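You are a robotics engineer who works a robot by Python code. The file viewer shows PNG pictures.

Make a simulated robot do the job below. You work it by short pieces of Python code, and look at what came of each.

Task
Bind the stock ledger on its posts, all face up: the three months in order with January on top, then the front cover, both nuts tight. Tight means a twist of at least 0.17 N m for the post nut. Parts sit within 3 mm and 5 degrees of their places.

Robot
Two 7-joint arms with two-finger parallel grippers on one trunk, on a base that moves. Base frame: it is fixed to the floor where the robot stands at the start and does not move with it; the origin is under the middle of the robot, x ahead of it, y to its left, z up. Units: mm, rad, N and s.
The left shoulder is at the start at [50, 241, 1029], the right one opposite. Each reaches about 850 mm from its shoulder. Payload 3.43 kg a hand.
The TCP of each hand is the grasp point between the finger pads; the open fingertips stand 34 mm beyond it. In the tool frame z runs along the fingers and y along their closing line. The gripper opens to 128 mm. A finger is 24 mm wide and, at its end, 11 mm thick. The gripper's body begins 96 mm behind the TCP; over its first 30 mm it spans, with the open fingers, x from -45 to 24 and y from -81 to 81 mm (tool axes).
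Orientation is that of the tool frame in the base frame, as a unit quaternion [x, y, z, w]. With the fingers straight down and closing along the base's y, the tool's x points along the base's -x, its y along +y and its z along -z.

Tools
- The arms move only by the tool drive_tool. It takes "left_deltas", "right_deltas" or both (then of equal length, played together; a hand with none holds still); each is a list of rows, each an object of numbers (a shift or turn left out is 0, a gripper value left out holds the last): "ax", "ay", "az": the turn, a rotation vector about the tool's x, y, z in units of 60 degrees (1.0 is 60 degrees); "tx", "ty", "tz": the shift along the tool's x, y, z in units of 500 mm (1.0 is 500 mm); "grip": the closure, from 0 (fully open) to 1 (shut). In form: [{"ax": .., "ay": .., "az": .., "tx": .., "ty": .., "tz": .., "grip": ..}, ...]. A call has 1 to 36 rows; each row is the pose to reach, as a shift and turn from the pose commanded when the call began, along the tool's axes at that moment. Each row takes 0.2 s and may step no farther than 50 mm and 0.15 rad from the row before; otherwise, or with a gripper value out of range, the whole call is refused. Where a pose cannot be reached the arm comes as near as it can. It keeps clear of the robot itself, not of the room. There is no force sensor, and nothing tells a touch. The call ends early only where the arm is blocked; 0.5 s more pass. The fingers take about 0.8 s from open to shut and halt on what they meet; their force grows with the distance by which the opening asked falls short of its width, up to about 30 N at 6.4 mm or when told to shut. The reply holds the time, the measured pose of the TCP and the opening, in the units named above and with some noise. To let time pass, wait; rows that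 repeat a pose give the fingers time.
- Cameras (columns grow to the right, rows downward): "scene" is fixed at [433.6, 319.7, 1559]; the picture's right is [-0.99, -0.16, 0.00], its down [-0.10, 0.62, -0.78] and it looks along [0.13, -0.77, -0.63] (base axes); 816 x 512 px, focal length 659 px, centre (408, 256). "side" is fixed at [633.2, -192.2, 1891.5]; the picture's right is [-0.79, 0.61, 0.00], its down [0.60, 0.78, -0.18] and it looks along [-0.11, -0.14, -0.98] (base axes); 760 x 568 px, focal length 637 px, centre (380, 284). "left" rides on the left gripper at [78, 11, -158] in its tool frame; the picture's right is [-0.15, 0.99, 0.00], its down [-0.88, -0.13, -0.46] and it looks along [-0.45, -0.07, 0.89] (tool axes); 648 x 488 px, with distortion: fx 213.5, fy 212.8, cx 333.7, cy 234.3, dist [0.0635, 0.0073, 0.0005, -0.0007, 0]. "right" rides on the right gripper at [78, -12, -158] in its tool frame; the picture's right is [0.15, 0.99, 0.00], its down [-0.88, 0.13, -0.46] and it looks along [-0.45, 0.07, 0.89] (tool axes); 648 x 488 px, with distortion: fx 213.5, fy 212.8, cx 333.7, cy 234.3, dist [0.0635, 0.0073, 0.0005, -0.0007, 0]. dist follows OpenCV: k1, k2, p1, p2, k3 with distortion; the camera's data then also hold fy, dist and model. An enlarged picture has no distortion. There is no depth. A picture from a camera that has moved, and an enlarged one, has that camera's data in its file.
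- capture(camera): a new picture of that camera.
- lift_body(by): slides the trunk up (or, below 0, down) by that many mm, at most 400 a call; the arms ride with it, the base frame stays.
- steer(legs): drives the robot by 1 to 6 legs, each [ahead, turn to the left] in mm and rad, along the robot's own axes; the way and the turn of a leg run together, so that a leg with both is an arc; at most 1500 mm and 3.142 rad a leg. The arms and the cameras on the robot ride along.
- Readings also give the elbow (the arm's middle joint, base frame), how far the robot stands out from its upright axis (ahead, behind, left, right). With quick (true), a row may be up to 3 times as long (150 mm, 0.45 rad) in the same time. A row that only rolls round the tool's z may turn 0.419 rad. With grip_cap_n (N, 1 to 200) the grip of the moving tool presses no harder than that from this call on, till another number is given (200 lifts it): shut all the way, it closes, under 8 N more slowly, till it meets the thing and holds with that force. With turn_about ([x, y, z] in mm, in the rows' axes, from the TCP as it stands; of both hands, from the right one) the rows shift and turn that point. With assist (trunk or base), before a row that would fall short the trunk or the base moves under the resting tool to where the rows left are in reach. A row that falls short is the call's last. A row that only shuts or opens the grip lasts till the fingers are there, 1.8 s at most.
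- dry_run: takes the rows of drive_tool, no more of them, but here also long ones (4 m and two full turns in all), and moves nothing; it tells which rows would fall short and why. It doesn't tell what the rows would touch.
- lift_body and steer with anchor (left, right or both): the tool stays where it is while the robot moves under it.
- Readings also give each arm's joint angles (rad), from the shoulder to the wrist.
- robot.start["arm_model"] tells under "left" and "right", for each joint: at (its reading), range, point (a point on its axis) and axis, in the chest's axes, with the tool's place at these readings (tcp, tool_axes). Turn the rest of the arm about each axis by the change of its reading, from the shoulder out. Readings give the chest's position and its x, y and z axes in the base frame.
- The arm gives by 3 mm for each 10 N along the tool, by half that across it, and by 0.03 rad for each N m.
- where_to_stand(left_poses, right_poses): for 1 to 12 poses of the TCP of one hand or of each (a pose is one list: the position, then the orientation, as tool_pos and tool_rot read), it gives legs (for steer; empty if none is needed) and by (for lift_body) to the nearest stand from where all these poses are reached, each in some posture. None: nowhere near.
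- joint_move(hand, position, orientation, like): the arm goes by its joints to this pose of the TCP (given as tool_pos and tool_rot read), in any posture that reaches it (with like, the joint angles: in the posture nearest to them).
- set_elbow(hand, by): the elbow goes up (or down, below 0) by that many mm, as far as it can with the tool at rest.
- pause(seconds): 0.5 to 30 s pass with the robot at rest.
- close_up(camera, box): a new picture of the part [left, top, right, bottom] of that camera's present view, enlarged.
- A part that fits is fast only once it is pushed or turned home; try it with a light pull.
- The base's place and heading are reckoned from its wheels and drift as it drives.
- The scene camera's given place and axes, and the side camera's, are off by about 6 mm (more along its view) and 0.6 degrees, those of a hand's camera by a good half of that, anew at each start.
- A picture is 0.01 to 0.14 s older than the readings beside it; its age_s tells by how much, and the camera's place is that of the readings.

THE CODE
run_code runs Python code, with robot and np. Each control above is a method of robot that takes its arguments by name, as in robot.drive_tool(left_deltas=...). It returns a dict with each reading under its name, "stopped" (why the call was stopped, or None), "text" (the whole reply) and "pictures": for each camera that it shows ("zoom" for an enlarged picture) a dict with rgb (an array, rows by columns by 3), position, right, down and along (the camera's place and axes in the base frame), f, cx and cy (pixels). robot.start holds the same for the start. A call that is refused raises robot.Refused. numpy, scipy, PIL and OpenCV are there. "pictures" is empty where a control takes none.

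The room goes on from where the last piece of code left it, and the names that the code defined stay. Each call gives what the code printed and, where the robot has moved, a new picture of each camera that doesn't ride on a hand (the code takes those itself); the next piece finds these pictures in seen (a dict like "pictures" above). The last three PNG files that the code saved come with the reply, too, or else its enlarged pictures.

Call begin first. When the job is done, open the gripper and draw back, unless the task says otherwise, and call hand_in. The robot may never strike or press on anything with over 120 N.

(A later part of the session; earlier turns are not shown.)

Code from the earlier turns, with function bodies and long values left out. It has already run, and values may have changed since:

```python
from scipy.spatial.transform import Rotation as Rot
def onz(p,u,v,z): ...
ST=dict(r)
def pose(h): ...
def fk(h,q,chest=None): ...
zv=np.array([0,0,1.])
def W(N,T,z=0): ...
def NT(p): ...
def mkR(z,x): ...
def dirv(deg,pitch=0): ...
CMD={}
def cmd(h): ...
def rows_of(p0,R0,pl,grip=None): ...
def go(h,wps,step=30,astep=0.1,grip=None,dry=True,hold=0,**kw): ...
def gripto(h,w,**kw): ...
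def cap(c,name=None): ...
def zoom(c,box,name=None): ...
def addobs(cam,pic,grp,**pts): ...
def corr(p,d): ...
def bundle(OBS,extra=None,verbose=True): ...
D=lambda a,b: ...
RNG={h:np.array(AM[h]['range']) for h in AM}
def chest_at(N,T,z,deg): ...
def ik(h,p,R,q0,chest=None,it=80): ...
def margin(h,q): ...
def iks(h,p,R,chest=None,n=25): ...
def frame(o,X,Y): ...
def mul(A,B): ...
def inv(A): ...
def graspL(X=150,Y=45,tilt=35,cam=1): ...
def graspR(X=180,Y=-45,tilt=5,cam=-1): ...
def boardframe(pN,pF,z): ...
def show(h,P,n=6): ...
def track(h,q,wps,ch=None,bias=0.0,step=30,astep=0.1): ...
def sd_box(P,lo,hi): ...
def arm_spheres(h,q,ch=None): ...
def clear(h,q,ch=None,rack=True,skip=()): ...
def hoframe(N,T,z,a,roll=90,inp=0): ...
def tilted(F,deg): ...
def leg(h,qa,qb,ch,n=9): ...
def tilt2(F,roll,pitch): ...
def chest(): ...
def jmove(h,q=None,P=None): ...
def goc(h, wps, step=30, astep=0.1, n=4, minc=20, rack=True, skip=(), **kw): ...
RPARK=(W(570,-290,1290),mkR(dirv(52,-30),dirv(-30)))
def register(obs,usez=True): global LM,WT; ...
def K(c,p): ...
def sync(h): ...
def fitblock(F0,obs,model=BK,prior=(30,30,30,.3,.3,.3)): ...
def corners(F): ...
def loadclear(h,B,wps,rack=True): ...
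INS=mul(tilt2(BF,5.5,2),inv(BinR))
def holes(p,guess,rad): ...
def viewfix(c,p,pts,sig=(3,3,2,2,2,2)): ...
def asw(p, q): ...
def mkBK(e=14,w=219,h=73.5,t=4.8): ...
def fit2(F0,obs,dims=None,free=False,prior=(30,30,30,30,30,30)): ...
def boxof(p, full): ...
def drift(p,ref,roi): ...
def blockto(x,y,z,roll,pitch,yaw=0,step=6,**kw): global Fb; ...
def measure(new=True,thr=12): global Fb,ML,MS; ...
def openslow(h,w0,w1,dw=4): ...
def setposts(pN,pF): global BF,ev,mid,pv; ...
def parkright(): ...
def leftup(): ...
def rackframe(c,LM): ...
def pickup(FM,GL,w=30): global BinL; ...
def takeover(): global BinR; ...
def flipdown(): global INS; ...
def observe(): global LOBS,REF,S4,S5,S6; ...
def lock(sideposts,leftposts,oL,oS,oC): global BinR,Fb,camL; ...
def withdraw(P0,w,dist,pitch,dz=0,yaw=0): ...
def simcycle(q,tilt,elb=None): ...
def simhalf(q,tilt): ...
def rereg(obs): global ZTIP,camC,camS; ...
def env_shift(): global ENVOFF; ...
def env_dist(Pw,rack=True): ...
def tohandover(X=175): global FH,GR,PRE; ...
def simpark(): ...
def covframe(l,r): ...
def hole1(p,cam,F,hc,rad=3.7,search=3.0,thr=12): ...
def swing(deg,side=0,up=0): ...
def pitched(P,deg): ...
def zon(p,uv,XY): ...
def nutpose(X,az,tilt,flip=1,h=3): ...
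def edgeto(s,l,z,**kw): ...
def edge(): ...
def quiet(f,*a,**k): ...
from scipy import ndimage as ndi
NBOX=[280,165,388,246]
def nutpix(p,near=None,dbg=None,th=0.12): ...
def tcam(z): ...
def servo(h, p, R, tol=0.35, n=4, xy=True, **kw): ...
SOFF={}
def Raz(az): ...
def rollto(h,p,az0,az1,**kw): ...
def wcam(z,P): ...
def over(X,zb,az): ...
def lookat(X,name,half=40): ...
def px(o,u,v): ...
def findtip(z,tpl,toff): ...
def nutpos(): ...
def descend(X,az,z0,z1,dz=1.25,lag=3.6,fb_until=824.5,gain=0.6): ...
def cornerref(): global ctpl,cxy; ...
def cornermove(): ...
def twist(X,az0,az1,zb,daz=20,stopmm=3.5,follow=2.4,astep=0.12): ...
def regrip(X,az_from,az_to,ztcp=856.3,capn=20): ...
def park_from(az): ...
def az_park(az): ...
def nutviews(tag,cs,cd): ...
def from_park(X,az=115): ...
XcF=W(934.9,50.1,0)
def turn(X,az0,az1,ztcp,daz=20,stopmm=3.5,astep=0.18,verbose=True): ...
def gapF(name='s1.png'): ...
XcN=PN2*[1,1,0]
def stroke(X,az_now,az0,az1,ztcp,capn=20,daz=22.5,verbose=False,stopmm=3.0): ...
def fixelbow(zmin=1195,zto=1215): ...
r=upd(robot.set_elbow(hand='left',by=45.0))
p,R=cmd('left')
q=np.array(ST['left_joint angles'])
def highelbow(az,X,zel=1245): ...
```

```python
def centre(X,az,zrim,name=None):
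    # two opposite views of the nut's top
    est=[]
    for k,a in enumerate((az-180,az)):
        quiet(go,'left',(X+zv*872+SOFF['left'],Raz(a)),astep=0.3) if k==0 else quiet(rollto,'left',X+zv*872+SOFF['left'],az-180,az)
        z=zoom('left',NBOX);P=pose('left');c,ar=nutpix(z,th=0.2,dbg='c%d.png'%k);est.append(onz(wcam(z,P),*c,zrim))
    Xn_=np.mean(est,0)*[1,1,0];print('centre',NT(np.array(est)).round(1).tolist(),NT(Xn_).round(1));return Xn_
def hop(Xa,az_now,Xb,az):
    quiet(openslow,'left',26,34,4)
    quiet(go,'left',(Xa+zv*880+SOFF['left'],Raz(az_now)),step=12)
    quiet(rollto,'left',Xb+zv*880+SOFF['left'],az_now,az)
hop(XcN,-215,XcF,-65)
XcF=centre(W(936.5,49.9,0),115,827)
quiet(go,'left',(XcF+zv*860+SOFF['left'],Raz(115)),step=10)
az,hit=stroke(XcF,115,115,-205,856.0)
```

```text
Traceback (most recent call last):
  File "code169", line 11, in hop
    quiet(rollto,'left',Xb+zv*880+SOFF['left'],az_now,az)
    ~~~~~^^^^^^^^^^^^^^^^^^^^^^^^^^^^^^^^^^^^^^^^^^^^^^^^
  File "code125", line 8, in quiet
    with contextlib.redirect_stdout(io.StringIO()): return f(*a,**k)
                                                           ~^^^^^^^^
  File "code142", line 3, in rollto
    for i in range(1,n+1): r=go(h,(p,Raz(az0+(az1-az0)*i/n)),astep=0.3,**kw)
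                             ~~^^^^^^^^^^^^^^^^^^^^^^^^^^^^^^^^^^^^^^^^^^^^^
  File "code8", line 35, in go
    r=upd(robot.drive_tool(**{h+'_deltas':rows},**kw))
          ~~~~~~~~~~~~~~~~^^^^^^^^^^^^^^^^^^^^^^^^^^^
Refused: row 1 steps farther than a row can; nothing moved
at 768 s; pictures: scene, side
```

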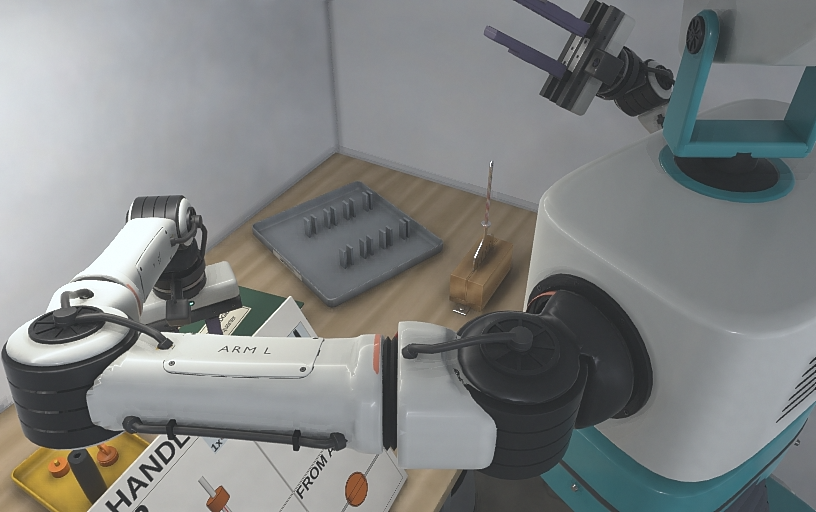

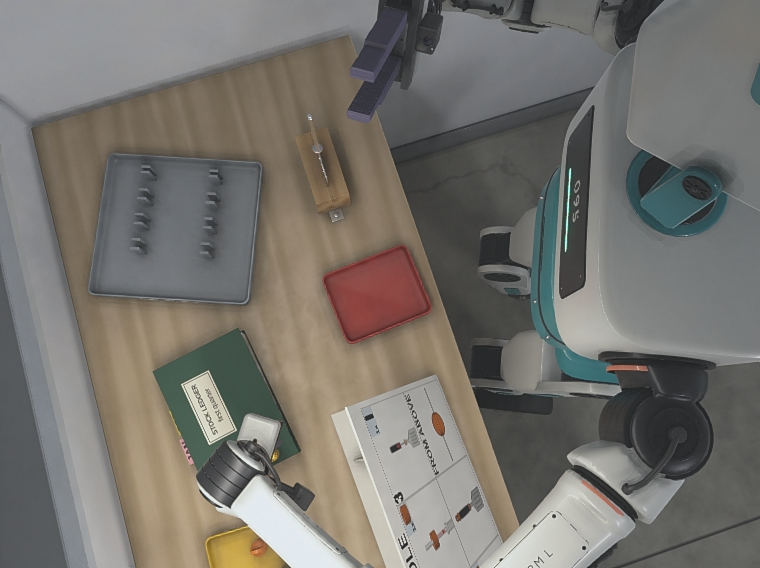

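```python
def rollto(h,p,az0,az1,**kw):
    p0,R0=cmd(h)
    if np.linalg.norm(p0-p)>1e-6: go(h,(p,R0),step=20,**kw)
    n=int(np.ceil(abs(az1-az0)/150));r=None
    for i in range(1,n+1): r=go(h,(p,Raz(az0+(az1-az0)*i/n)),astep=0.3,**kw)
    return r
def centre(X,az,zrim):
    est=[]
    for k,a in enumerate((az-180,az)):
        quiet(rollto,'left',X+zv*874+SOFF['left'],az-180,a)
        z=zoom('left',NBOX);P=pose('left');c,ar=nutpix(z,th=0.2,dbg='c%d.png'%k);est.append(onz(wcam(z,P),*c,zrim))
    Xn_=np.mean(est,0)*[1,1,0];print('centre',NT(np.array(est)).round(1).tolist(),NT(Xn_).round(1));return Xn_
quiet(rollto,'left',XcF+zv*880+SOFF['left'],-215,-65)
XcF=centre(W(936.5,49.9,0),115,827)
quiet(go,'left',(XcF+zv*860+SOFF['left'],Raz(115)),step=10)
az,hit=stroke(XcF,115,115,-205,856.0)
```

```text
Traceback (most recent call last):
  File "code170", line 10, in centre
    quiet(rollto,'left',X+zv*874+SOFF['left'],az-180,a)
    ~~~~~^^^^^^^^^^^^^^^^^^^^^^^^^^^^^^^^^^^^^^^^^^^^^^
  File "code125", line 8, in quiet
    with contextlib.redirect_stdout(io.StringIO()): return f(*a,**k)
                                                           ~^^^^^^^^
  File "code170", line 3, in rollto
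    if np.linalg.norm(p0-p)>1e-6: go(h,(p,R0),step=20,**kw)
                                  ~~^^^^^^^^^^^^^^^^^^^^^^^
  File "code8", line 38, in go
    CMD.pop(h,None);raise RuntimeError('MOVE: %s %s %s\n%s'%(r['stopped'],e,ea,r['text']))
                    ^^^^^^^^^^^^^^^^^^^^^^^^^^^^^^^^^^^^^^^^^^^^^^^^^^^^^^^^^^^^^^^^^^^^^^
RuntimeError: MOVE: None [-5.843  1.827 -0.1  ] [ 0.003  0.    -0.004]
clock: 772.2
left_tool_pos: [894.5, -262.3, 873.9]
left_tool_rot: [0.742, -0.671, 0.001, -0.001]
left_grip_width: 34.3
left_joint angles: [1.429, 0.799, -1.607, 1.094, -1.597, 1.401, -0.393]
left_elbow: [734.6, -11.4, 1159.3]
right_tool_pos: [443.9, -465.6, 1288.4]
right_tool_rot: [-0.431, 0.254, -0.39, 0.773]
right_grip_width: 35.8
right_joint angles: [0.407, 0.599, -0.18, 2.265, -0.911, 0.543, 0.763]
right_elbow: [53.9, -552.8, 963.3]
left joints allow a turn about the tool's z of: [2.618, -3.316]
trunk travel left (down, up): [-365.0, 36.0]
robot x, y, heading: [219.8, -138.3, -0.774]
stands out: [641.0, 280.0, 509.0, 482.0]
chest position: [222.2, -138.2, 1193.2]
chest axes: [[0.713, -0.7012, -0.0002], [0.7012, 0.713, 0.0], [0.0001, -0.0001, 1.0]]
at 772 s; pictures: scene, side
```

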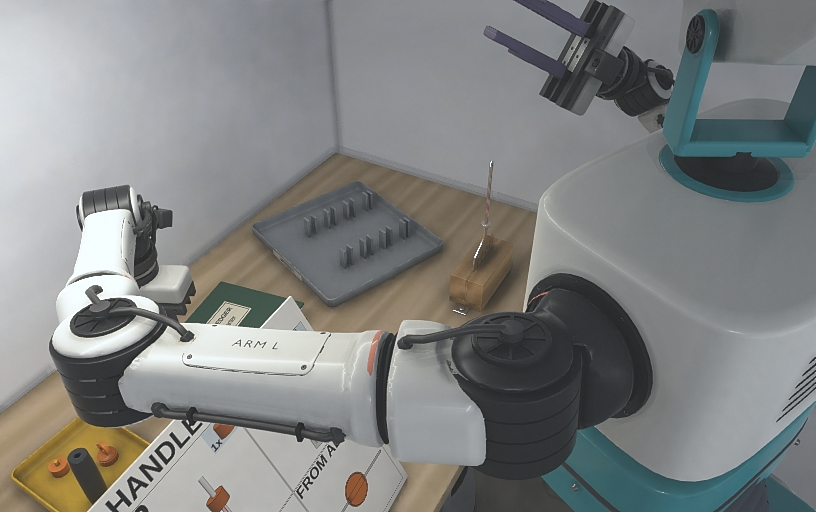

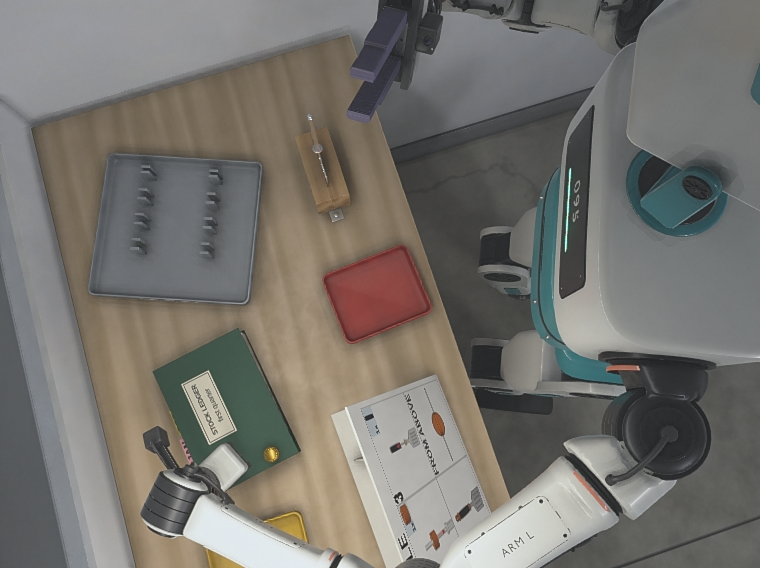

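```python
print(SOFF,NT(SOFF['left']),NT(pose('left')[0]),NT(ST['left_elbow']),clear('left',ST['left_joint angles'],None,False))
a=zoom('scene',[30,280,430,512],'s1.png')
sync('left');p,R=cmd('left')
go('left',(p+zv*20,R));go('left',(p+zv*60,R))
b=zoom('scene',[30,280,430,512],'s2.png')
```

```text
{'left': array([0.669, 0.654, 0.   ])} [0.413 0.839 0.   ] [930.795  50.516 873.9  ] [ 696.476  233.855 1159.3  ] (42, 'sign', 'elbow')
left at [931.167  49.163 893.5  ] err [ 0.372 -1.353 -0.4  ] [ 0.001  0.001 -0.   ] grip 34.3 elbow [ 693.436  237.66  1169.7  ] q [1.463, 0.812, -1.599, 1.117, -1.593, 1.44, -0.386]
left at [930.484  51.997 933.8  ] err [-0.311  1.481 -0.1  ] [ 0. -0. -0.] grip 34.3 elbow [ 697.29   241.461 1184.5  ] q [1.529, 0.827, -1.58, 1.138, -1.583, 1.52, -0.38]
at 774 s; pictures: scene, side, s1.png, s2.png
```

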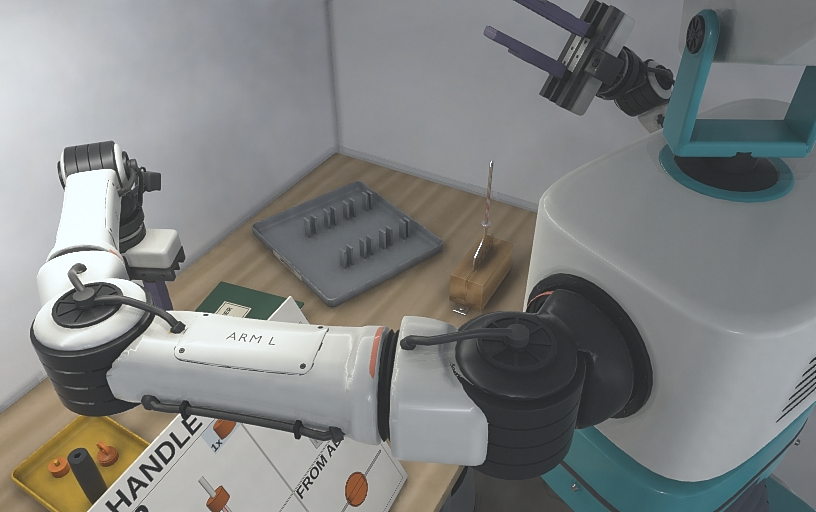

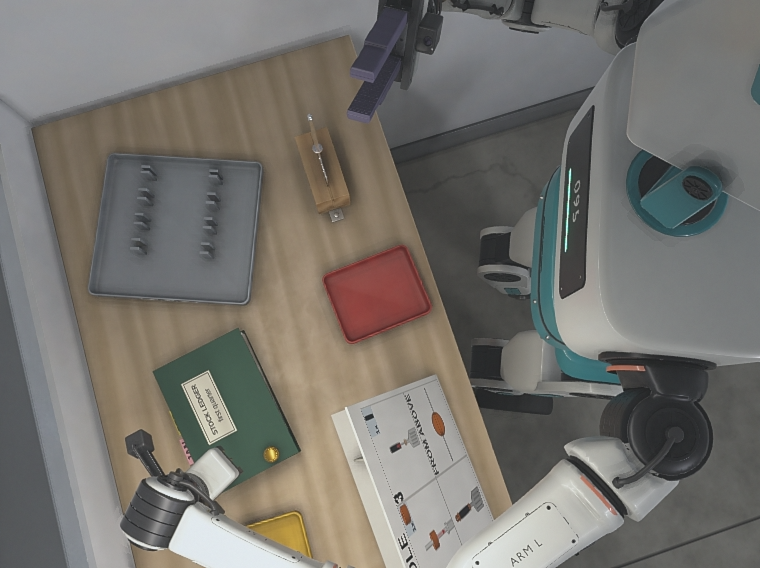

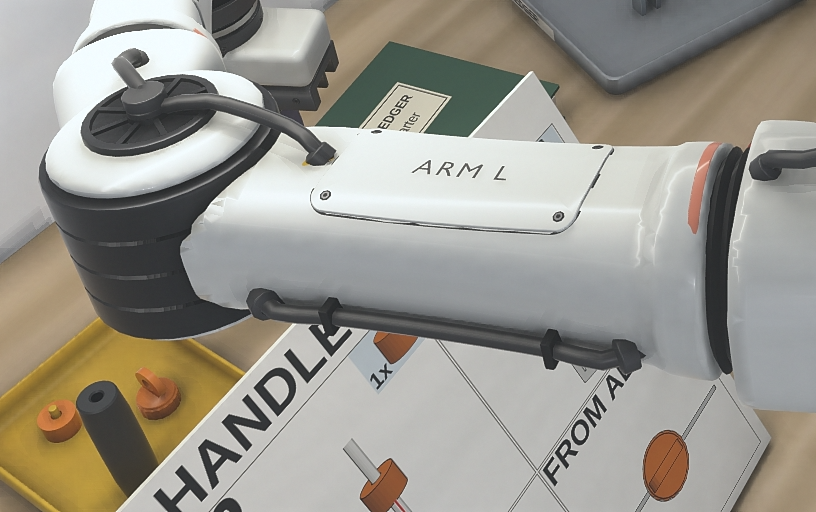

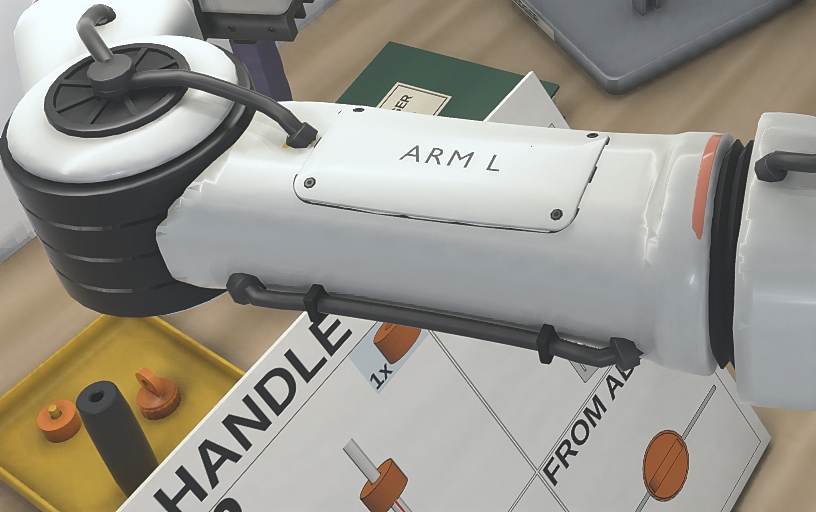

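```python
highelbow(-65,W(936.5,49.9,0),1245);SOFF['left']=np.zeros(3)
XcF=centre(W(936.5,49.9,0),115,827)
quiet(go,'left',(XcF+zv*860+SOFF['left'],Raz(115)),step=10)
az,hit=stroke(XcF,115,115,-205,856.0,verbose=True)
```

```text
want [ 1.84  0.75 -2.11  1.1  -1.23  1.35 -0.44] [ 699.  224. 1247.]
left jmove None [937.13   49.996 950.8  ] q [1.796, 0.766, -2.033, 1.096, -1.283, 1.377, -0.429] elbow [ 698.152  228.508 1238.8  ] (120, 'sign', 'elbow')
[0.63  0.096 0.8  ]
centre [[939.1, 50.8, 827.0], [938.0, 52.2, 827.0]] [938.6  51.5   0. ]
regrip err [-0.3  0.1 -1. ] w 23.3 clear (84, 'yel', 'body') elbow [ 707.  205. 1205.] chest z 1196.0
az 92.5 z 855.0 xy [-0.5 -0.1] ang [-0.    -0.003 -0.002] w 23.3 ledger [-0.  0.] 1.0
az 70.0 z 855.0 xy [-0.4  0. ] ang [-0.001 -0.003 -0.002] w 23.3 ledger [0.  0.1] 1.0
az 47.5 z 854.9 xy [0.1 0.2] ang [ 0.001 -0.004  0.001] w 23.3 ledger [0.  0.4] 1.0
az 25.0 z 854.9 xy [-0.   0.2] ang [-0.002 -0.    -0.001] w 23.3 ledger [0.  0.4] 1.0
az 2.5 z 855.6 xy [0.1 1. ] ang [ 0.002  0.002 -0.001] w 23.3 ledger [-0.   0.5] 0.99
az -20.0 z 855.5 xy [0.2 1.1] ang [ 0.001  0.002 -0.001] w 23.3 ledger [0.  0.5] 0.99
az -42.5 z 855.5 xy [0.3 1.1] ang [ 0.002 -0.001 -0.002] w 23.3 ledger [0.  0.4] 1.0
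az -65.0 z 855.4 xy [0.1 1.1] ang [0.    0.    0.001] w 23.3 ledger [0.  0.3] 0.99
az -87.5 z 855.4 xy [0.2 1.2] ang [-0.    -0.003 -0.002] w 23.3 ledger [0.  0.3] 0.99
az -110.0 z 855.3 xy [0.4 1.2] ang [0.    0.    0.002] w 23.3 ledger [0.1 0.3] 0.99
az -132.5 z 855.2 xy [0.  1.2] ang [ 0.     0.    -0.003] w 23.3 ledger [0.  0.2] 0.99
az -155.0 z 855.2 xy [0.1 1. ] ang [-0.002 -0.    -0.001] w 23.3 ledger [0.1 0.3] 0.99
az -177.5 z 855.2 xy [ 2.5 -0.2] ang [-0.     0.    -0.001] w 23.3 ledger [0.1 0.1] 0.99
az -200.0 z 854.9 xy [ 2.4 -0.1] ang [0.001 0.002 0.001] w 23.3 ledger [0.1 0.2] 1.0
az -205 z 854.9 xy [ 2.2 -0. ] ang [ 0.001  0.002 -0.001] w 23.3 ledger [0.  0.2] 0.99
stroke ends at -205 False z 854.9 w 23.3 ledger (array([0. , 0.2]), 0.99) clear (54, 'sign', 'elbow')
at 800 s; pictures: scene, side, c1.png, l1.png, l2.png
```

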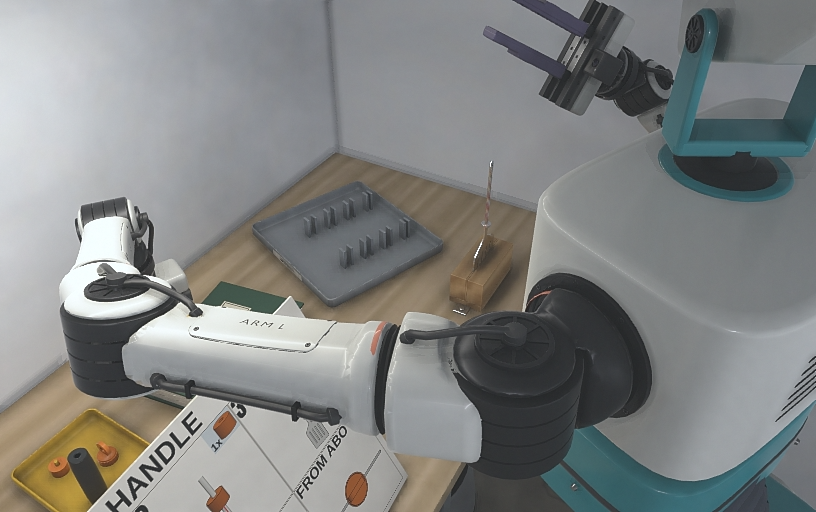

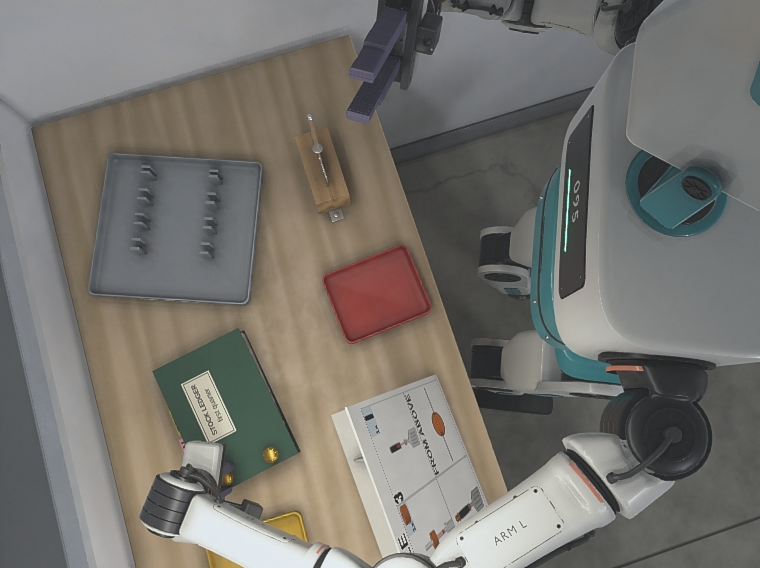

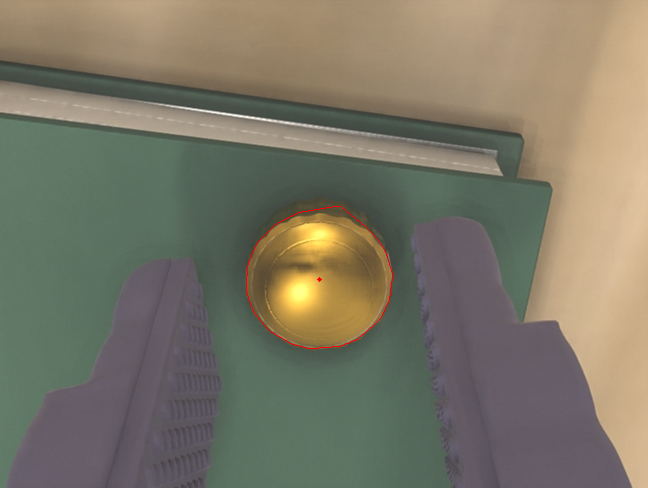

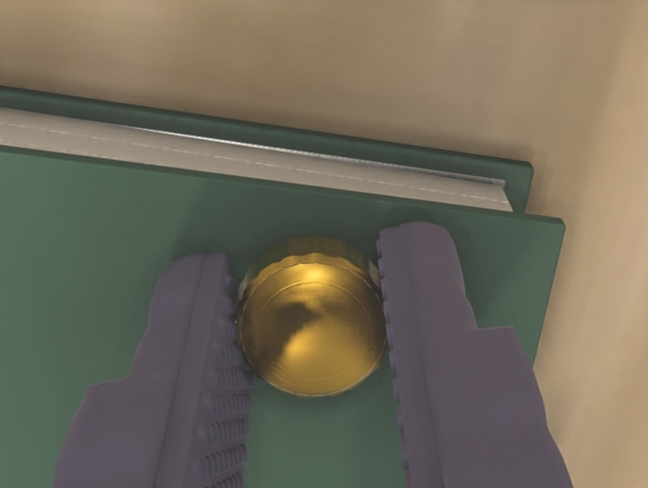

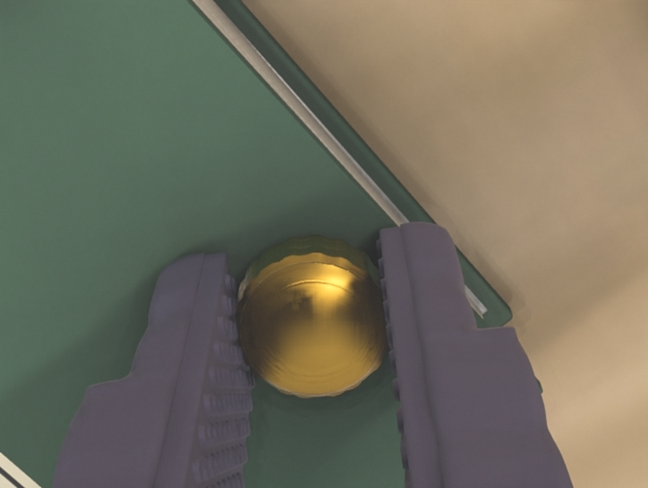

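```python
quiet(openslow,'left',26,34,4);park_from(-205)
a2,b2=gapF()
print(ST['right_joint angles'],RNG['right'].T,NT(fk('right',ST['right_joint angles'])[2]))
```

```text
left at [ 789.54   88.34 1268.  ] err [-0.46 -1.66 -2.  ] grip 34.1 elbow [ 593.555  380.557 1255.9  ] q [2.264, 1.333, -1.447, 1.751, -1.173, 1.696, -2.199] worst (151, 'sign', 'elbow')
[363.9 242.2] 0.99
[353.4 303.6] 1.0
[935.823  53.03  827.933] [0.3, 0.3] gap 1.21
[0.407, 0.597, -0.178, 2.265, -0.915, 0.546, 0.764] [[-1.152 -0.401 -2.566  0.035 -2.862 -2.007 -3.002]
 [ 2.967  2.566  2.566  2.513  2.862  2.007  3.002]] [[ 225.996 -236.809 1194.213]
 [ 198.705 -295.142 1194.219]
 [ 204.159 -355.451 1123.551]
 [ 235.14  -501.39   964.672]
 [ 311.768 -494.692 1025.438]
 [ 447.882 -452.043 1171.274]
 [ 477.237 -414.432 1198.637]]
at 808 s; pictures: scene, side, s1.png
```

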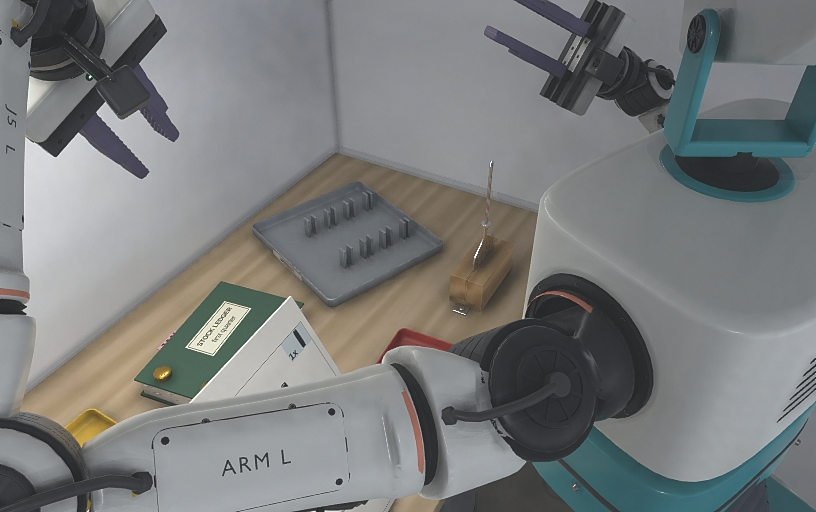

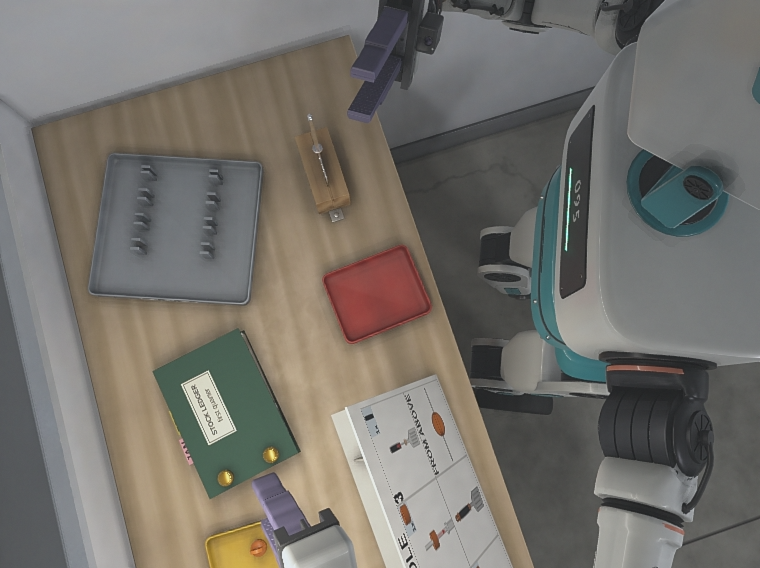

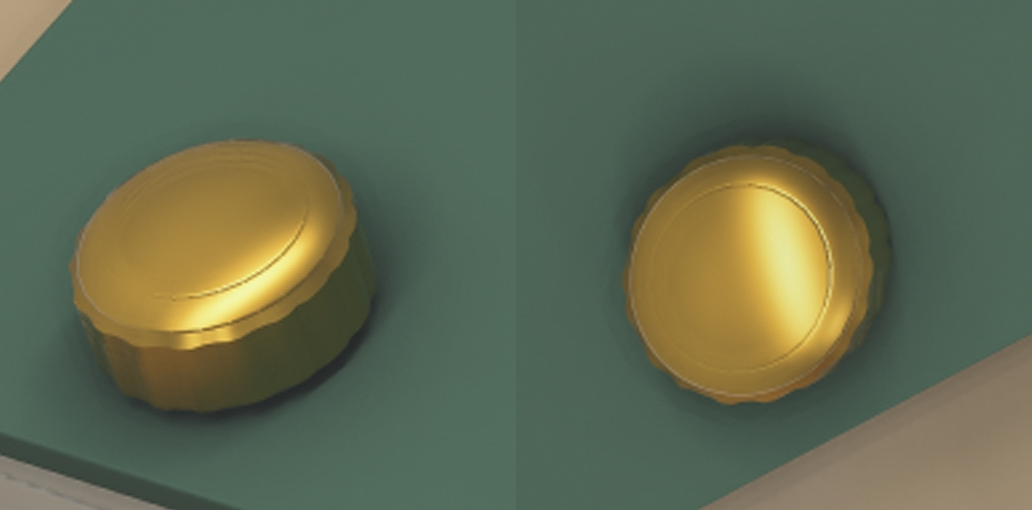

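```python
print(NT(INS[0]),NT(INS[1].as_matrix().T))
qr=np.array(ST['right_joint angles'])
HP=W(872,-140,816.5)
def holdpose(az,pit,roll,h=0):
    z=dirv(az,pit);R=mkR(z,-zv)*Rot.from_rotvec([0,0,np.radians(roll)])
    cs=R.apply(np.array([[x,y,35] for x in(-12,12) for y in(-11,11)]));c=cs[np.abs(cs[:,2]-cs[:,2].min())<1].mean(0)
    return HP+zv*h-c,R
res=[]
for az in(15,30,45):
  for pit in(25,40,55):
    for roll in(-90,-45,0,45,90):
        Hh=holdpose(az,pit,roll)
        wps=[(W(690,-250,1270),RPARK[1]),(W(780,-190,1200),mkR(dirv(40,-10),-zv)),(Hh[0]+W(-15,0,220),Hh[1]),(Hh[0]+zv*40,Hh[1]),Hh]
        qs=track('right',qr,wps)
        if qs is None: continue
        c=min(clear('right',q,None,False) for q in qs);ce=clear('right',qs[-1],None,False);m=min(margin('right',q) for q in qs)
        res.append((min(c[0],60)+m*30,az,pit,roll,c,ce,round(m,2),qs[-1].round(2),NT(fk('right',qs[-1])[2][3]).round()))
for x in sorted(res,key=lambda t:-t[0])[:14]: print(x[1:])
```

```text
[ 871.73  -136.151  854.462] [[-0.391  0.916 -0.094]
 [ 0.022  0.111  0.994]
 [ 0.92   0.387 -0.064]]
(15, 40, 45, (40, 'wallR', 'elbow'), (60, 'spat', 'fore'), 0.31, array([ 1.4 , -0.08, -2.01,  1.18,  0.61, -0.55,  2.08]), array([ 491., -383., 1134.]))
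(15, 40, 90, (40, 'wallR', 'elbow'), (62, 'spat', 'fore'), 0.31, array([ 1.06, -0.02, -1.5 ,  1.19,  0.47, -0.74,  2.38]), array([ 455., -388., 1044.]))
(15, 25, 90, (38, 'red', 'body'), (38, 'red', 'body'), 0.31, array([ 0.8 ,  0.05, -1.33,  1.26, -0.06, -0.56,  2.53]), array([ 405., -386.,  980.]))
(15, 55, 90, (40, 'wallR', 'elbow'), (67, 'spat', 'fore'), 0.22, array([ 1.24, -0.18, -1.57,  0.92,  0.96, -0.87,  2.12]), array([ 488., -349., 1096.]))
(30, 55, 90, (39, 'wallR', 'elbow'), (61, 'spat', 'fore'), 0.24, array([ 1.38, -0.16, -1.83,  0.85,  1.51, -0.67,  1.68]), array([ 497., -358., 1132.]))
(45, 55, -90, (40, 'wallR', 'elbow'), (56, 'spat', 'fore'), 0.19, array([ 1.39, -0.21, -1.9 ,  0.65, -1.13,  0.7 ,  1.03]), array([ 500., -344., 1135.]))
(45, 55, 90, (38, 'wallR', 'elbow'), (59, 'spat', 'fore'), 0.18, array([ 1.43, -0.22, -2.  ,  0.65,  2.14, -0.67,  1.  ]), array([ 502., -342., 1143.]))
(30, 55, -90, (39, 'wallR', 'elbow'), (86, 'spat', 'fore'), 0.14, array([ 1.58, -0.26, -2.29,  0.85, -1.05,  0.45,  1.59]), array([ 507., -334., 1183.]))
(15, 25, 45, (33, 'red', 'cam'), (33, 'red', 'cam'), 0.31, array([ 1.07,  0.06, -1.72,  1.26, -0.1 , -0.58,  2.24]), array([ 445., -408., 1042.]))
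(45, 55, -45, (38, 'wallR', 'elbow'), (72, 'spat', 'fore'), 0.12, array([ 1.5 , -0.28, -2.23,  0.62, -0.67,  0.62,  1.69]), array([ 506., -327., 1160.]))
(15, 25, -45, (38, 'wallR', 'elbow'), (49, 'blk', 'cam'), 0.11, array([ 1.53, -0.21, -2.46,  1.26, -0.13, -0.66,  1.62]), array([ 503., -352., 1166.]))
(15, 55, 45, (38, 'wallR', 'elbow'), (107, 'spat', 'fore'), 0.1, array([ 1.57, -0.3 , -2.23,  0.89,  1.61, -0.54,  1.46]), array([ 508., -322., 1182.]))
(30, 40, 0, (38, 'wallR', 'elbow'), (57, 'spat', 'fore'), 0.06, array([ 1.61, -0.18, -2.43,  1.11,  0.2 , -0.09,  1.97]), array([ 502., -362., 1192.]))
(30, 40, -45, (38, 'wallR', 'elbow'), (65, 'spat', 'fore'), 0.05, array([ 1.65, -0.23, -2.52,  1.1 , -0.35, -0.08,  1.83]), array([ 505., -348., 1203.]))
at 808 s; pictures: none, as the robot has not moved
```

```python
sync('right');gripto('right',0)
Hh=holdpose(15,40,90)
goc('right',[(W(690,-250,1270),RPARK[1]),(W(780,-190,1200),mkR(dirv(40,-10),-zv)),(Hh[0]+W(-15,0,220),Hh[1])],step=30,astep=0.12,minc=15,rack=False)
goc('right',[(Hh[0]+zv*30,Hh[1])],step=20,n=3,minc=20,rack=False)
pr=cap('right','r1.png')
```

```text
right width 0.1 None
Traceback (most recent call last):
  File "code175", line 3, in <module>
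    goc('right',[(W(690,-250,1270),RPARK[1]),(W(780,-190,1200),mkR(dirv(40,-10),-zv)),(Hh[0]+W(-15,0,220),Hh[1])],step=30,astep=0.12,minc=15,rack=False)
    ~~~^^^^^^^^^^^^^^^^^^^^^^^^^^^^^^^^^^^^^^^^^^^^^^^^^^^^^^^^^^^^^^^^^^^^^^^^^^^^^^^^^^^^^^^^^^^^^^^^^^^^^^^^^^^^^^^^^^^^^^^^^^^^^^^^^^^^^^^^^^^^^^^^^
  File "code21", line 9, in goc
    if 'every row is in reach' not in d['text']: raise RuntimeError('DRY: '+d['text'])
                                                 ^^^^^^^^^^^^^^^^^^^^^^^^^^^^^^^^^^^^^
RuntimeError: DRY: right hand would fall short: row 34 (row 34: the arm would meet the robot's body; short by 1.0 mm and 0.401 rad; another posture of the arm reaches the last pose; with assist the robot looks for a place from which the rows are in reach)
at 809 s; pictures: scene, side
```

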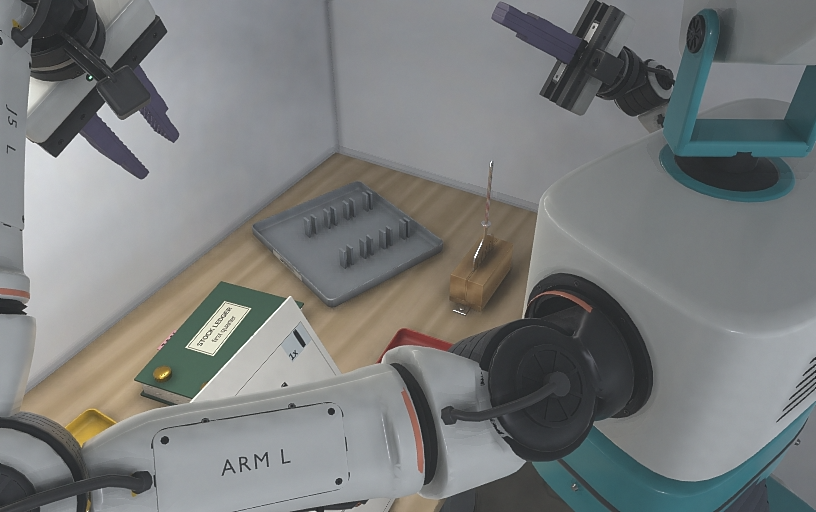

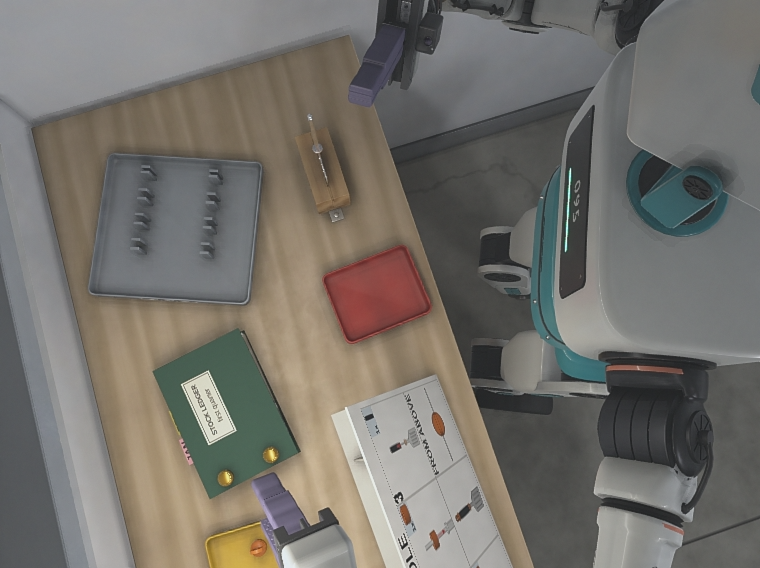

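```python
print(np.degrees((cmd('right')[1].inv()*Hh[1]).magnitude()))
goc('right',[(W(690,-250,1270),RPARK[1]),(W(780,-190,1200),mkR(dirv(40,-10),-zv))],step=30,astep=0.12,minc=15,rack=False)
goc('right',[(Hh[0]+W(-15,0,220),Hh[1])],step=30,astep=0.12,minc=15,rack=False)
goc('right',[(Hh[0]+zv*30,Hh[1])],step=20,n=3,minc=20,rack=False)
pr=cap('right','r1.png')
```

```text
179.71238122387214
right at [ 780.101 -187.653 1201.9  ] err [0.101 2.347 1.9  ] grip 0.1 elbow [ 378.838 -534.03  1115.9  ] q [1.265, 0.532, -1.307, 1.817, -0.391, -0.094, 1.716] worst (42, 'wallR', 'elbow')
right at [ 836.916 -141.925 1068.2  ] err [-1.015  3.184  0.776] grip 0.1 elbow [ 480.251 -416.983 1140.4  ] q [1.375, 0.028, -1.262, 1.485, 0.782, -1.168, 2.304] worst (57, 'wallR', 'elbow')
right at [ 852.925 -142.211  878.8  ] err [-0.007  2.899  1.376] grip 0.1 elbow [ 457.616 -394.327 1051.7  ] q [1.086, -0.007, -1.445, 1.25, 0.51, -0.815, 2.342] worst (60, 'spat', 'fore')
at 823 s; pictures: scene, side, r1.png
```

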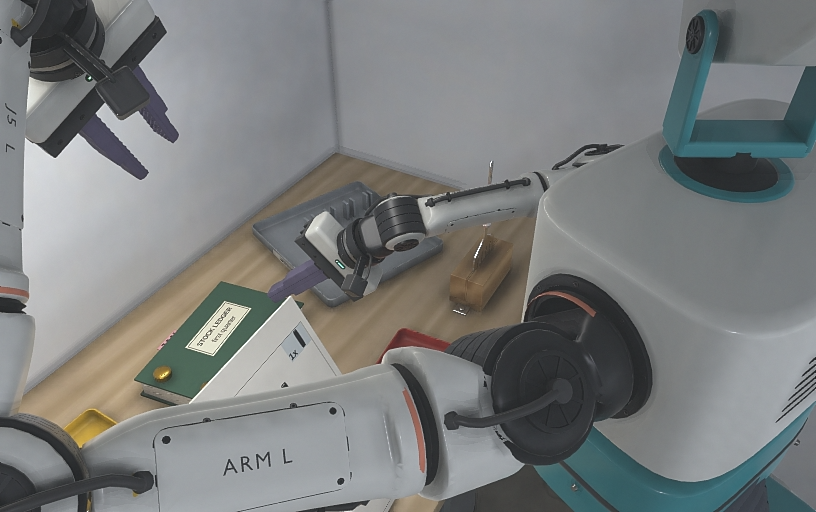

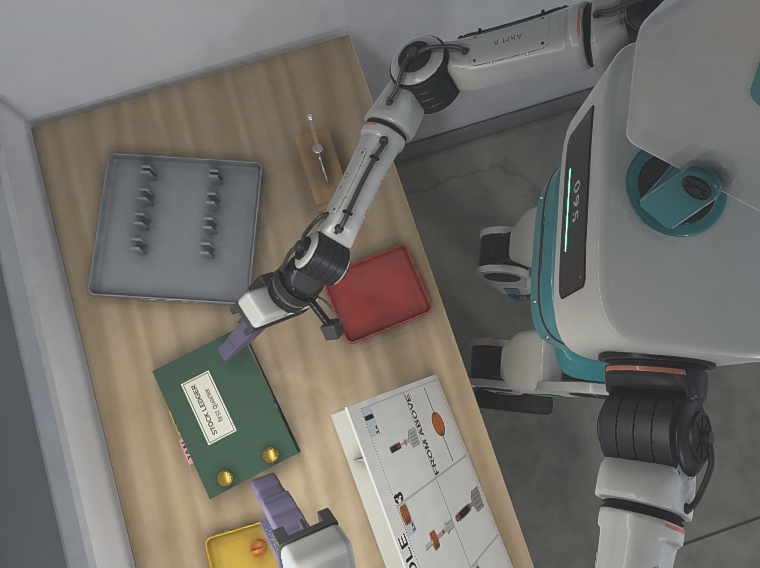

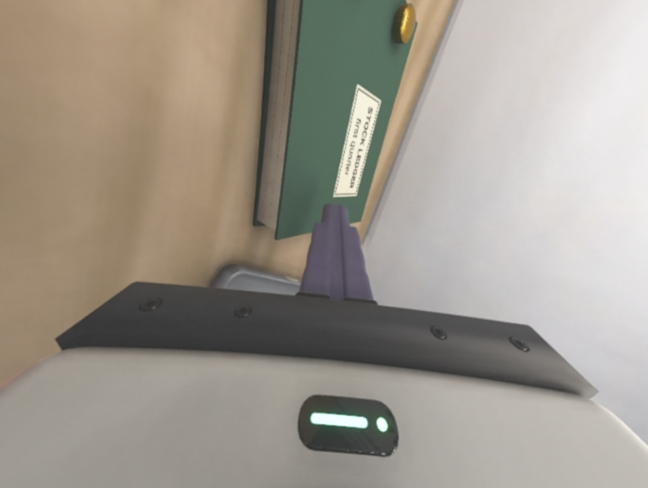

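```python
for h in(15,9,6,4,2.5,1,-0.5,-2,-3.5,-5,-6.5):
    quiet(go,'right',(Hh[0]+zv*h,Hh[1]),step=8);e=pose('right')[0]-(Hh[0]+zv*h);print(h,NT(e).round(1),pose('right')[0][2])
    if e[2]>3.9: break
print(clear('right',ST['right_joint angles'],None,False))
RHOLD=pose('right')[0]
CB=[125,340,215,407]
def cornerref():
    global ctpl,cxy
    z=zoom('side',CB);g=z['rgb'].astype(int);m=(g[...,1]>g[...,0]+12)
    ys,xs=np.nonzero(ndi.binary_opening(m,iterations=2));i=xs.argmin();x,y=xs[i],ys[i]
    ctpl=z['rgb'][y-80:y+80,x-30:x+90].copy();cxy=findtip(z,ctpl,np.zeros(2))[0];print('corner',x,y)
cornerref()
pr=zoom('right',[200,0,470,260],'r1.png')
```

```text
15 [-1.4  2.9  1.3] 863.7
9 [-1.   3.3  0.9] 857.3
6 [-2.   2.2  1.1] 854.5
4 [-1.8  4.2  0.4] 851.8
2.5 [-1.9  2.   0.9] 850.8
1 [-1.3  3.2  0.8] 849.2
-0.5 [-1.3  3.1  1.9] 848.8
-2 [-2.1  3.7  4.1] 849.5
(65, 'spat', 'fore')
corner 229 269
at 828 s; pictures: scene, side, r1.png
```

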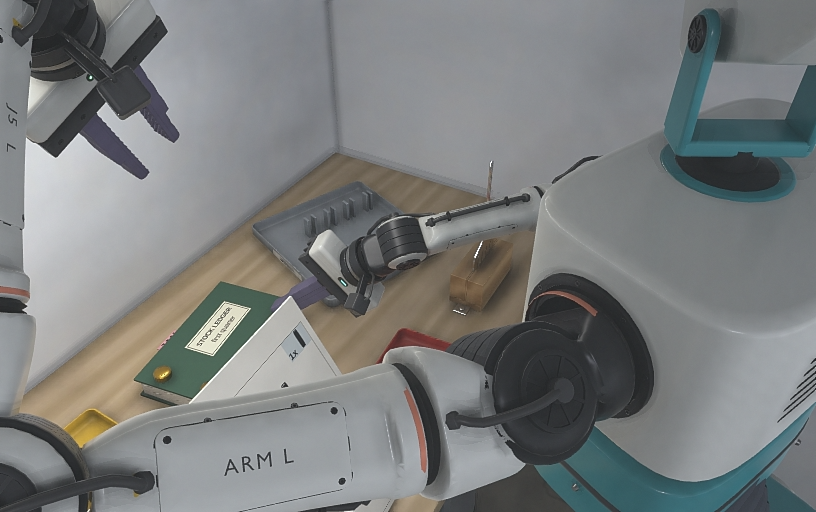

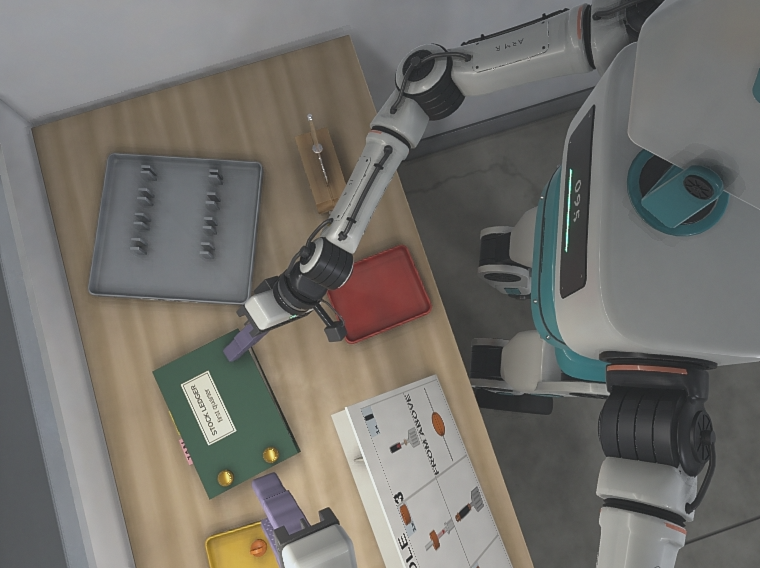

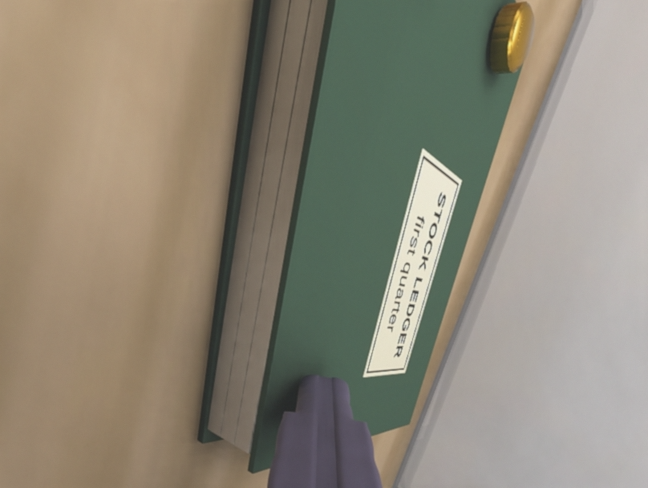

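```python
quiet(go,'right',(Hh[0]+zv*-3,Hh[1]))
def rstat(): return 'R %s'%(NT(pose('right')[0]-cmd('right')[0]).round(1))
goc('left',(W(900,45,1000),Raz(185)),step=35,rack=False);print(rstat())
quiet(rollto,'left',W(930,48,950),185,295)
highelbow(-65,XcF,1245);SOFF['left']=np.zeros(3);print(rstat())
XcF=centre(XcF+W(0.8,0,0),115,826.5);print(rstat())
quiet(go,'left',(XcF+zv*860+SOFF['left'],Raz(115)),step=10)
az,hit=stroke(XcF,115,115,-205,856.3,verbose=True,daz=20);print(rstat())
```

```text
Traceback (most recent call last):
  File "code178", line 1, in <module>
    quiet(go,'right',(Hh[0]+zv*-3,Hh[1]))
    ~~~~~^^^^^^^^^^^^^^^^^^^^^^^^^^^^^^^^
  File "code125", line 8, in quiet
    with contextlib.redirect_stdout(io.StringIO()): return f(*a,**k)
                                                           ~^^^^^^^^
  File "code8", line 38, in go
    CMD.pop(h,None);raise RuntimeError('MOVE: %s %s %s\n%s'%(r['stopped'],e,ea,r['text']))
                    ^^^^^^^^^^^^^^^^^^^^^^^^^^^^^^^^^^^^^^^^^^^^^^^^^^^^^^^^^^^^^^^^^^^^^^
RuntimeError: MOVE: None [-0.741  4.135  5.076] [-0.009  0.004 -0.001]
clock: 828.5
left_tool_pos: [773.9, -179.3, 1269.2]
left_tool_rot: [0.198, 0.933, -0.278, 0.117]
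left_grip_width: 34.1
left_joint angles: [2.337, 1.335, -1.536, 1.749, -1.159, 1.679, -2.208]
left_elbow: [682.8, 167.8, 1259.8]
right_tool_pos: [755.2, -416.7, 849.5]
right_tool_rot: [0.663, 0.615, 0.291, 0.312]
right_grip_width: 0.1
right_joint angles: [1.037, -0.019, -1.473, 1.192, 0.452, -0.745, 2.365]
right_elbow: [294.6, -515.5, 1037.9]
right joints allow a turn about the tool's z of: [1.396, -2.793]
trunk travel left (down, up): [-365.0, 36.0]
robot x, y, heading: [219.8, -138.3, -0.774]
stands out: [609.0, 280.0, 596.0, 293.0]
chest position: [220.7, -137.6, 1193.1]
chest axes: [[0.713, -0.7012, 0.0007], [0.7012, 0.713, 0.0003], [-0.0007, 0.0002, 1.0]]
at 829 s; pictures: scene, side
```

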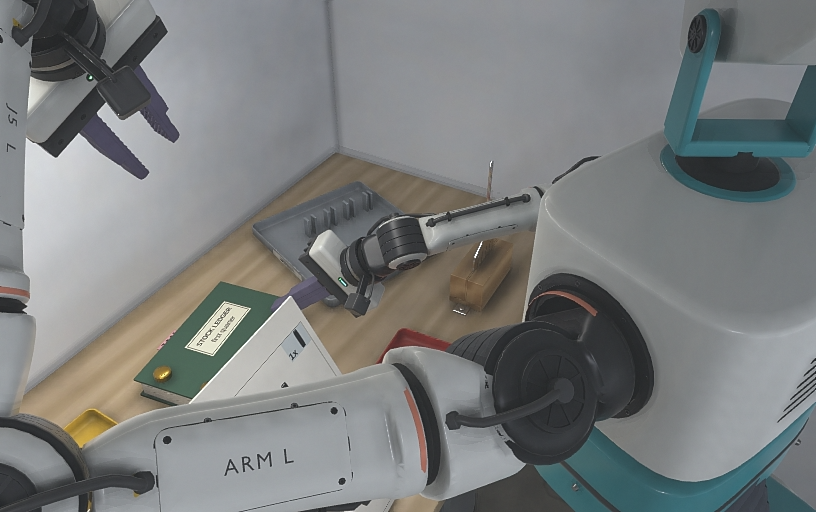

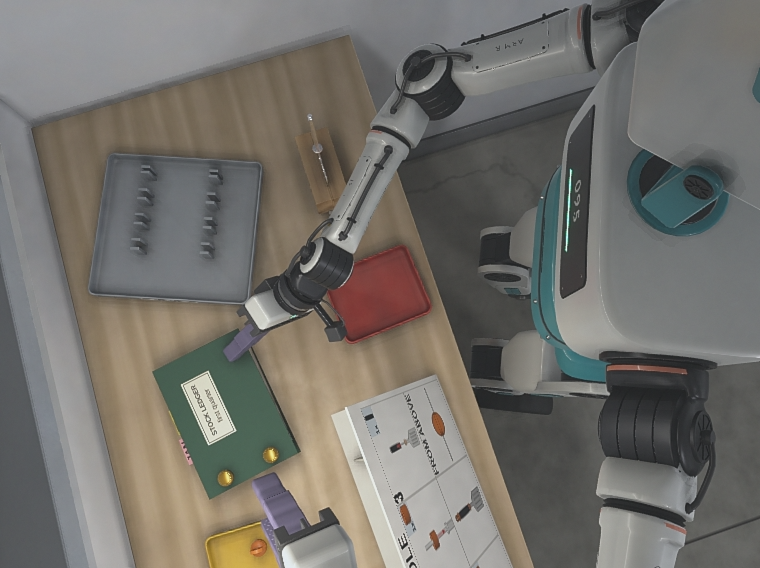

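```python
CMD['right']=(Hh[0]+zv*-3,Hh[1])
def rstat(): return 'R %s chest %.0f'%(NT(pose('right')[0]-cmd('right')[0]).round(1),ST['chest position'][2])
goc('left',(W(900,45,1000),Raz(185)),step=35,rack=False);print(rstat())
quiet(rollto,'left',W(930,48,950),185,295);print(rstat(),NT(ST['left_elbow']))
sync('left');SOFF['left']=np.zeros(3)
XcF=centre(XcF+W(0.8,0,0),115,826.5);print(rstat())
quiet(go,'left',(XcF+zv*860+SOFF['left'],Raz(115)),step=10)
az,hit=stroke(XcF,115,115,-205,856.3,verbose=True,daz=20);print(rstat())
```

```text
left at [ 900.415   46.151 1000.2  ] err [0.415 1.151 0.2  ] grip 34.1 elbow [ 686.193  259.07  1244.   ] q [1.82, 0.873, -1.847, 1.304, -1.395, 1.534, -2.208] worst (127, 'sign', 'elbow')
R [-2.   3.7  5.1] chest 1196
R [-1.9  3.8  5.1] chest 1188 [ 697.491  233.684 1232.1  ]
centre [[939.2, 51.5, 826.5], [938.6, 52.8, 826.5]] [938.9  52.2   0. ]
R [-1.9  3.8  5.1] chest 1183
regrip err [ 0.9 -0.2 -3.2] w 23.3 clear (83, 'yel', 'body') elbow [ 705.  206. 1202.] chest z 1183.3
az 95 z 853.3 xy [ 1.  -0.2] ang [0.005 0.004 0.002] w 23.2 ledger [0. 0.] 1.0
az 75 z 853.3 xy [ 1.3 -0.2] ang [0.002 0.005 0.005] w 23.2 ledger [0. 0.] 1.0
az 55 z 853.2 xy [ 1.4 -0.2] ang [0.    0.    0.003] w 23.2 ledger [0.1 0.1] 1.0
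az 35 z 853.1 xy [ 1.4 -0.6] ang [0.001 0.006 0.007] w 23.2 ledger [0.1 0.2] 1.0
az 15 z 854.8 xy [-1.5 -0.2] ang [ 0.002 -0.     0.004] w 23.2 ledger [0.7 1.3] 0.99
az -5 z 854.8 xy [-1.6 -0.4] ang [ 0.004 -0.001  0.005] w 23.2 ledger [0.7 1.3] 0.99
az -25 z 854.7 xy [-1.8 -0.7] ang [0.001 0.002 0.002] w 23.4 ledger [0.7 1.3] 1.0
az -45 z 855.1 xy [-1.   0.4] ang [ 0.004 -0.005  0.007] w 23.4 ledger [0.7 1.4] 1.0
az -65 z 855.0 xy [-1.3  0.2] ang [ 0.001 -0.001  0.005] w 23.4 ledger [0.6 1.4] 1.0
az -85 z 854.3 xy [-3.  -0.7] ang [ 0.002  0.001 -0.001] w 23.3 ledger [0.7 1.4] 1.0
az -105 z 854.2 xy [-3.2 -0.5] ang [-0.001  0.002  0.005] w 23.3 ledger [0.6 1.5] 1.0
az -125 z 854.2 xy [-3.2 -0.5] ang [-0.008  0.004  0.005] w 23.3 ledger [0.6 1.5] 1.0
az -145 z 854.1 xy [-3.5 -0.4] ang [-0.006  0.003  0.003] w 23.3 ledger [0.6 1.5] 1.0
az -165 z 853.4 xy [-2.6  0.4] ang [-0.006  0.01   0.004] w 23.3 ledger [0.5 1.5] 1.0
az -185 z 854.2 xy [ 0.4 -0.5] ang [-0.003  0.003  0.001] w 23.3 ledger [0.1 1.2] 1.0
az -205 z 854.2 xy [ 0.4 -0.3] ang [-0.003  0.003  0.004] w 23.3 ledger [0.1 1.3] 1.0
stroke ends at -205 False z 854.2 w 23.3 ledger (array([0.1, 1.3]), 1.0) clear (54, 'sign', 'elbow')
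R [-1.3  3.5  3.6] chest 1185
at 857 s; pictures: scene, side, c1.png, l1.png, l2.png
```

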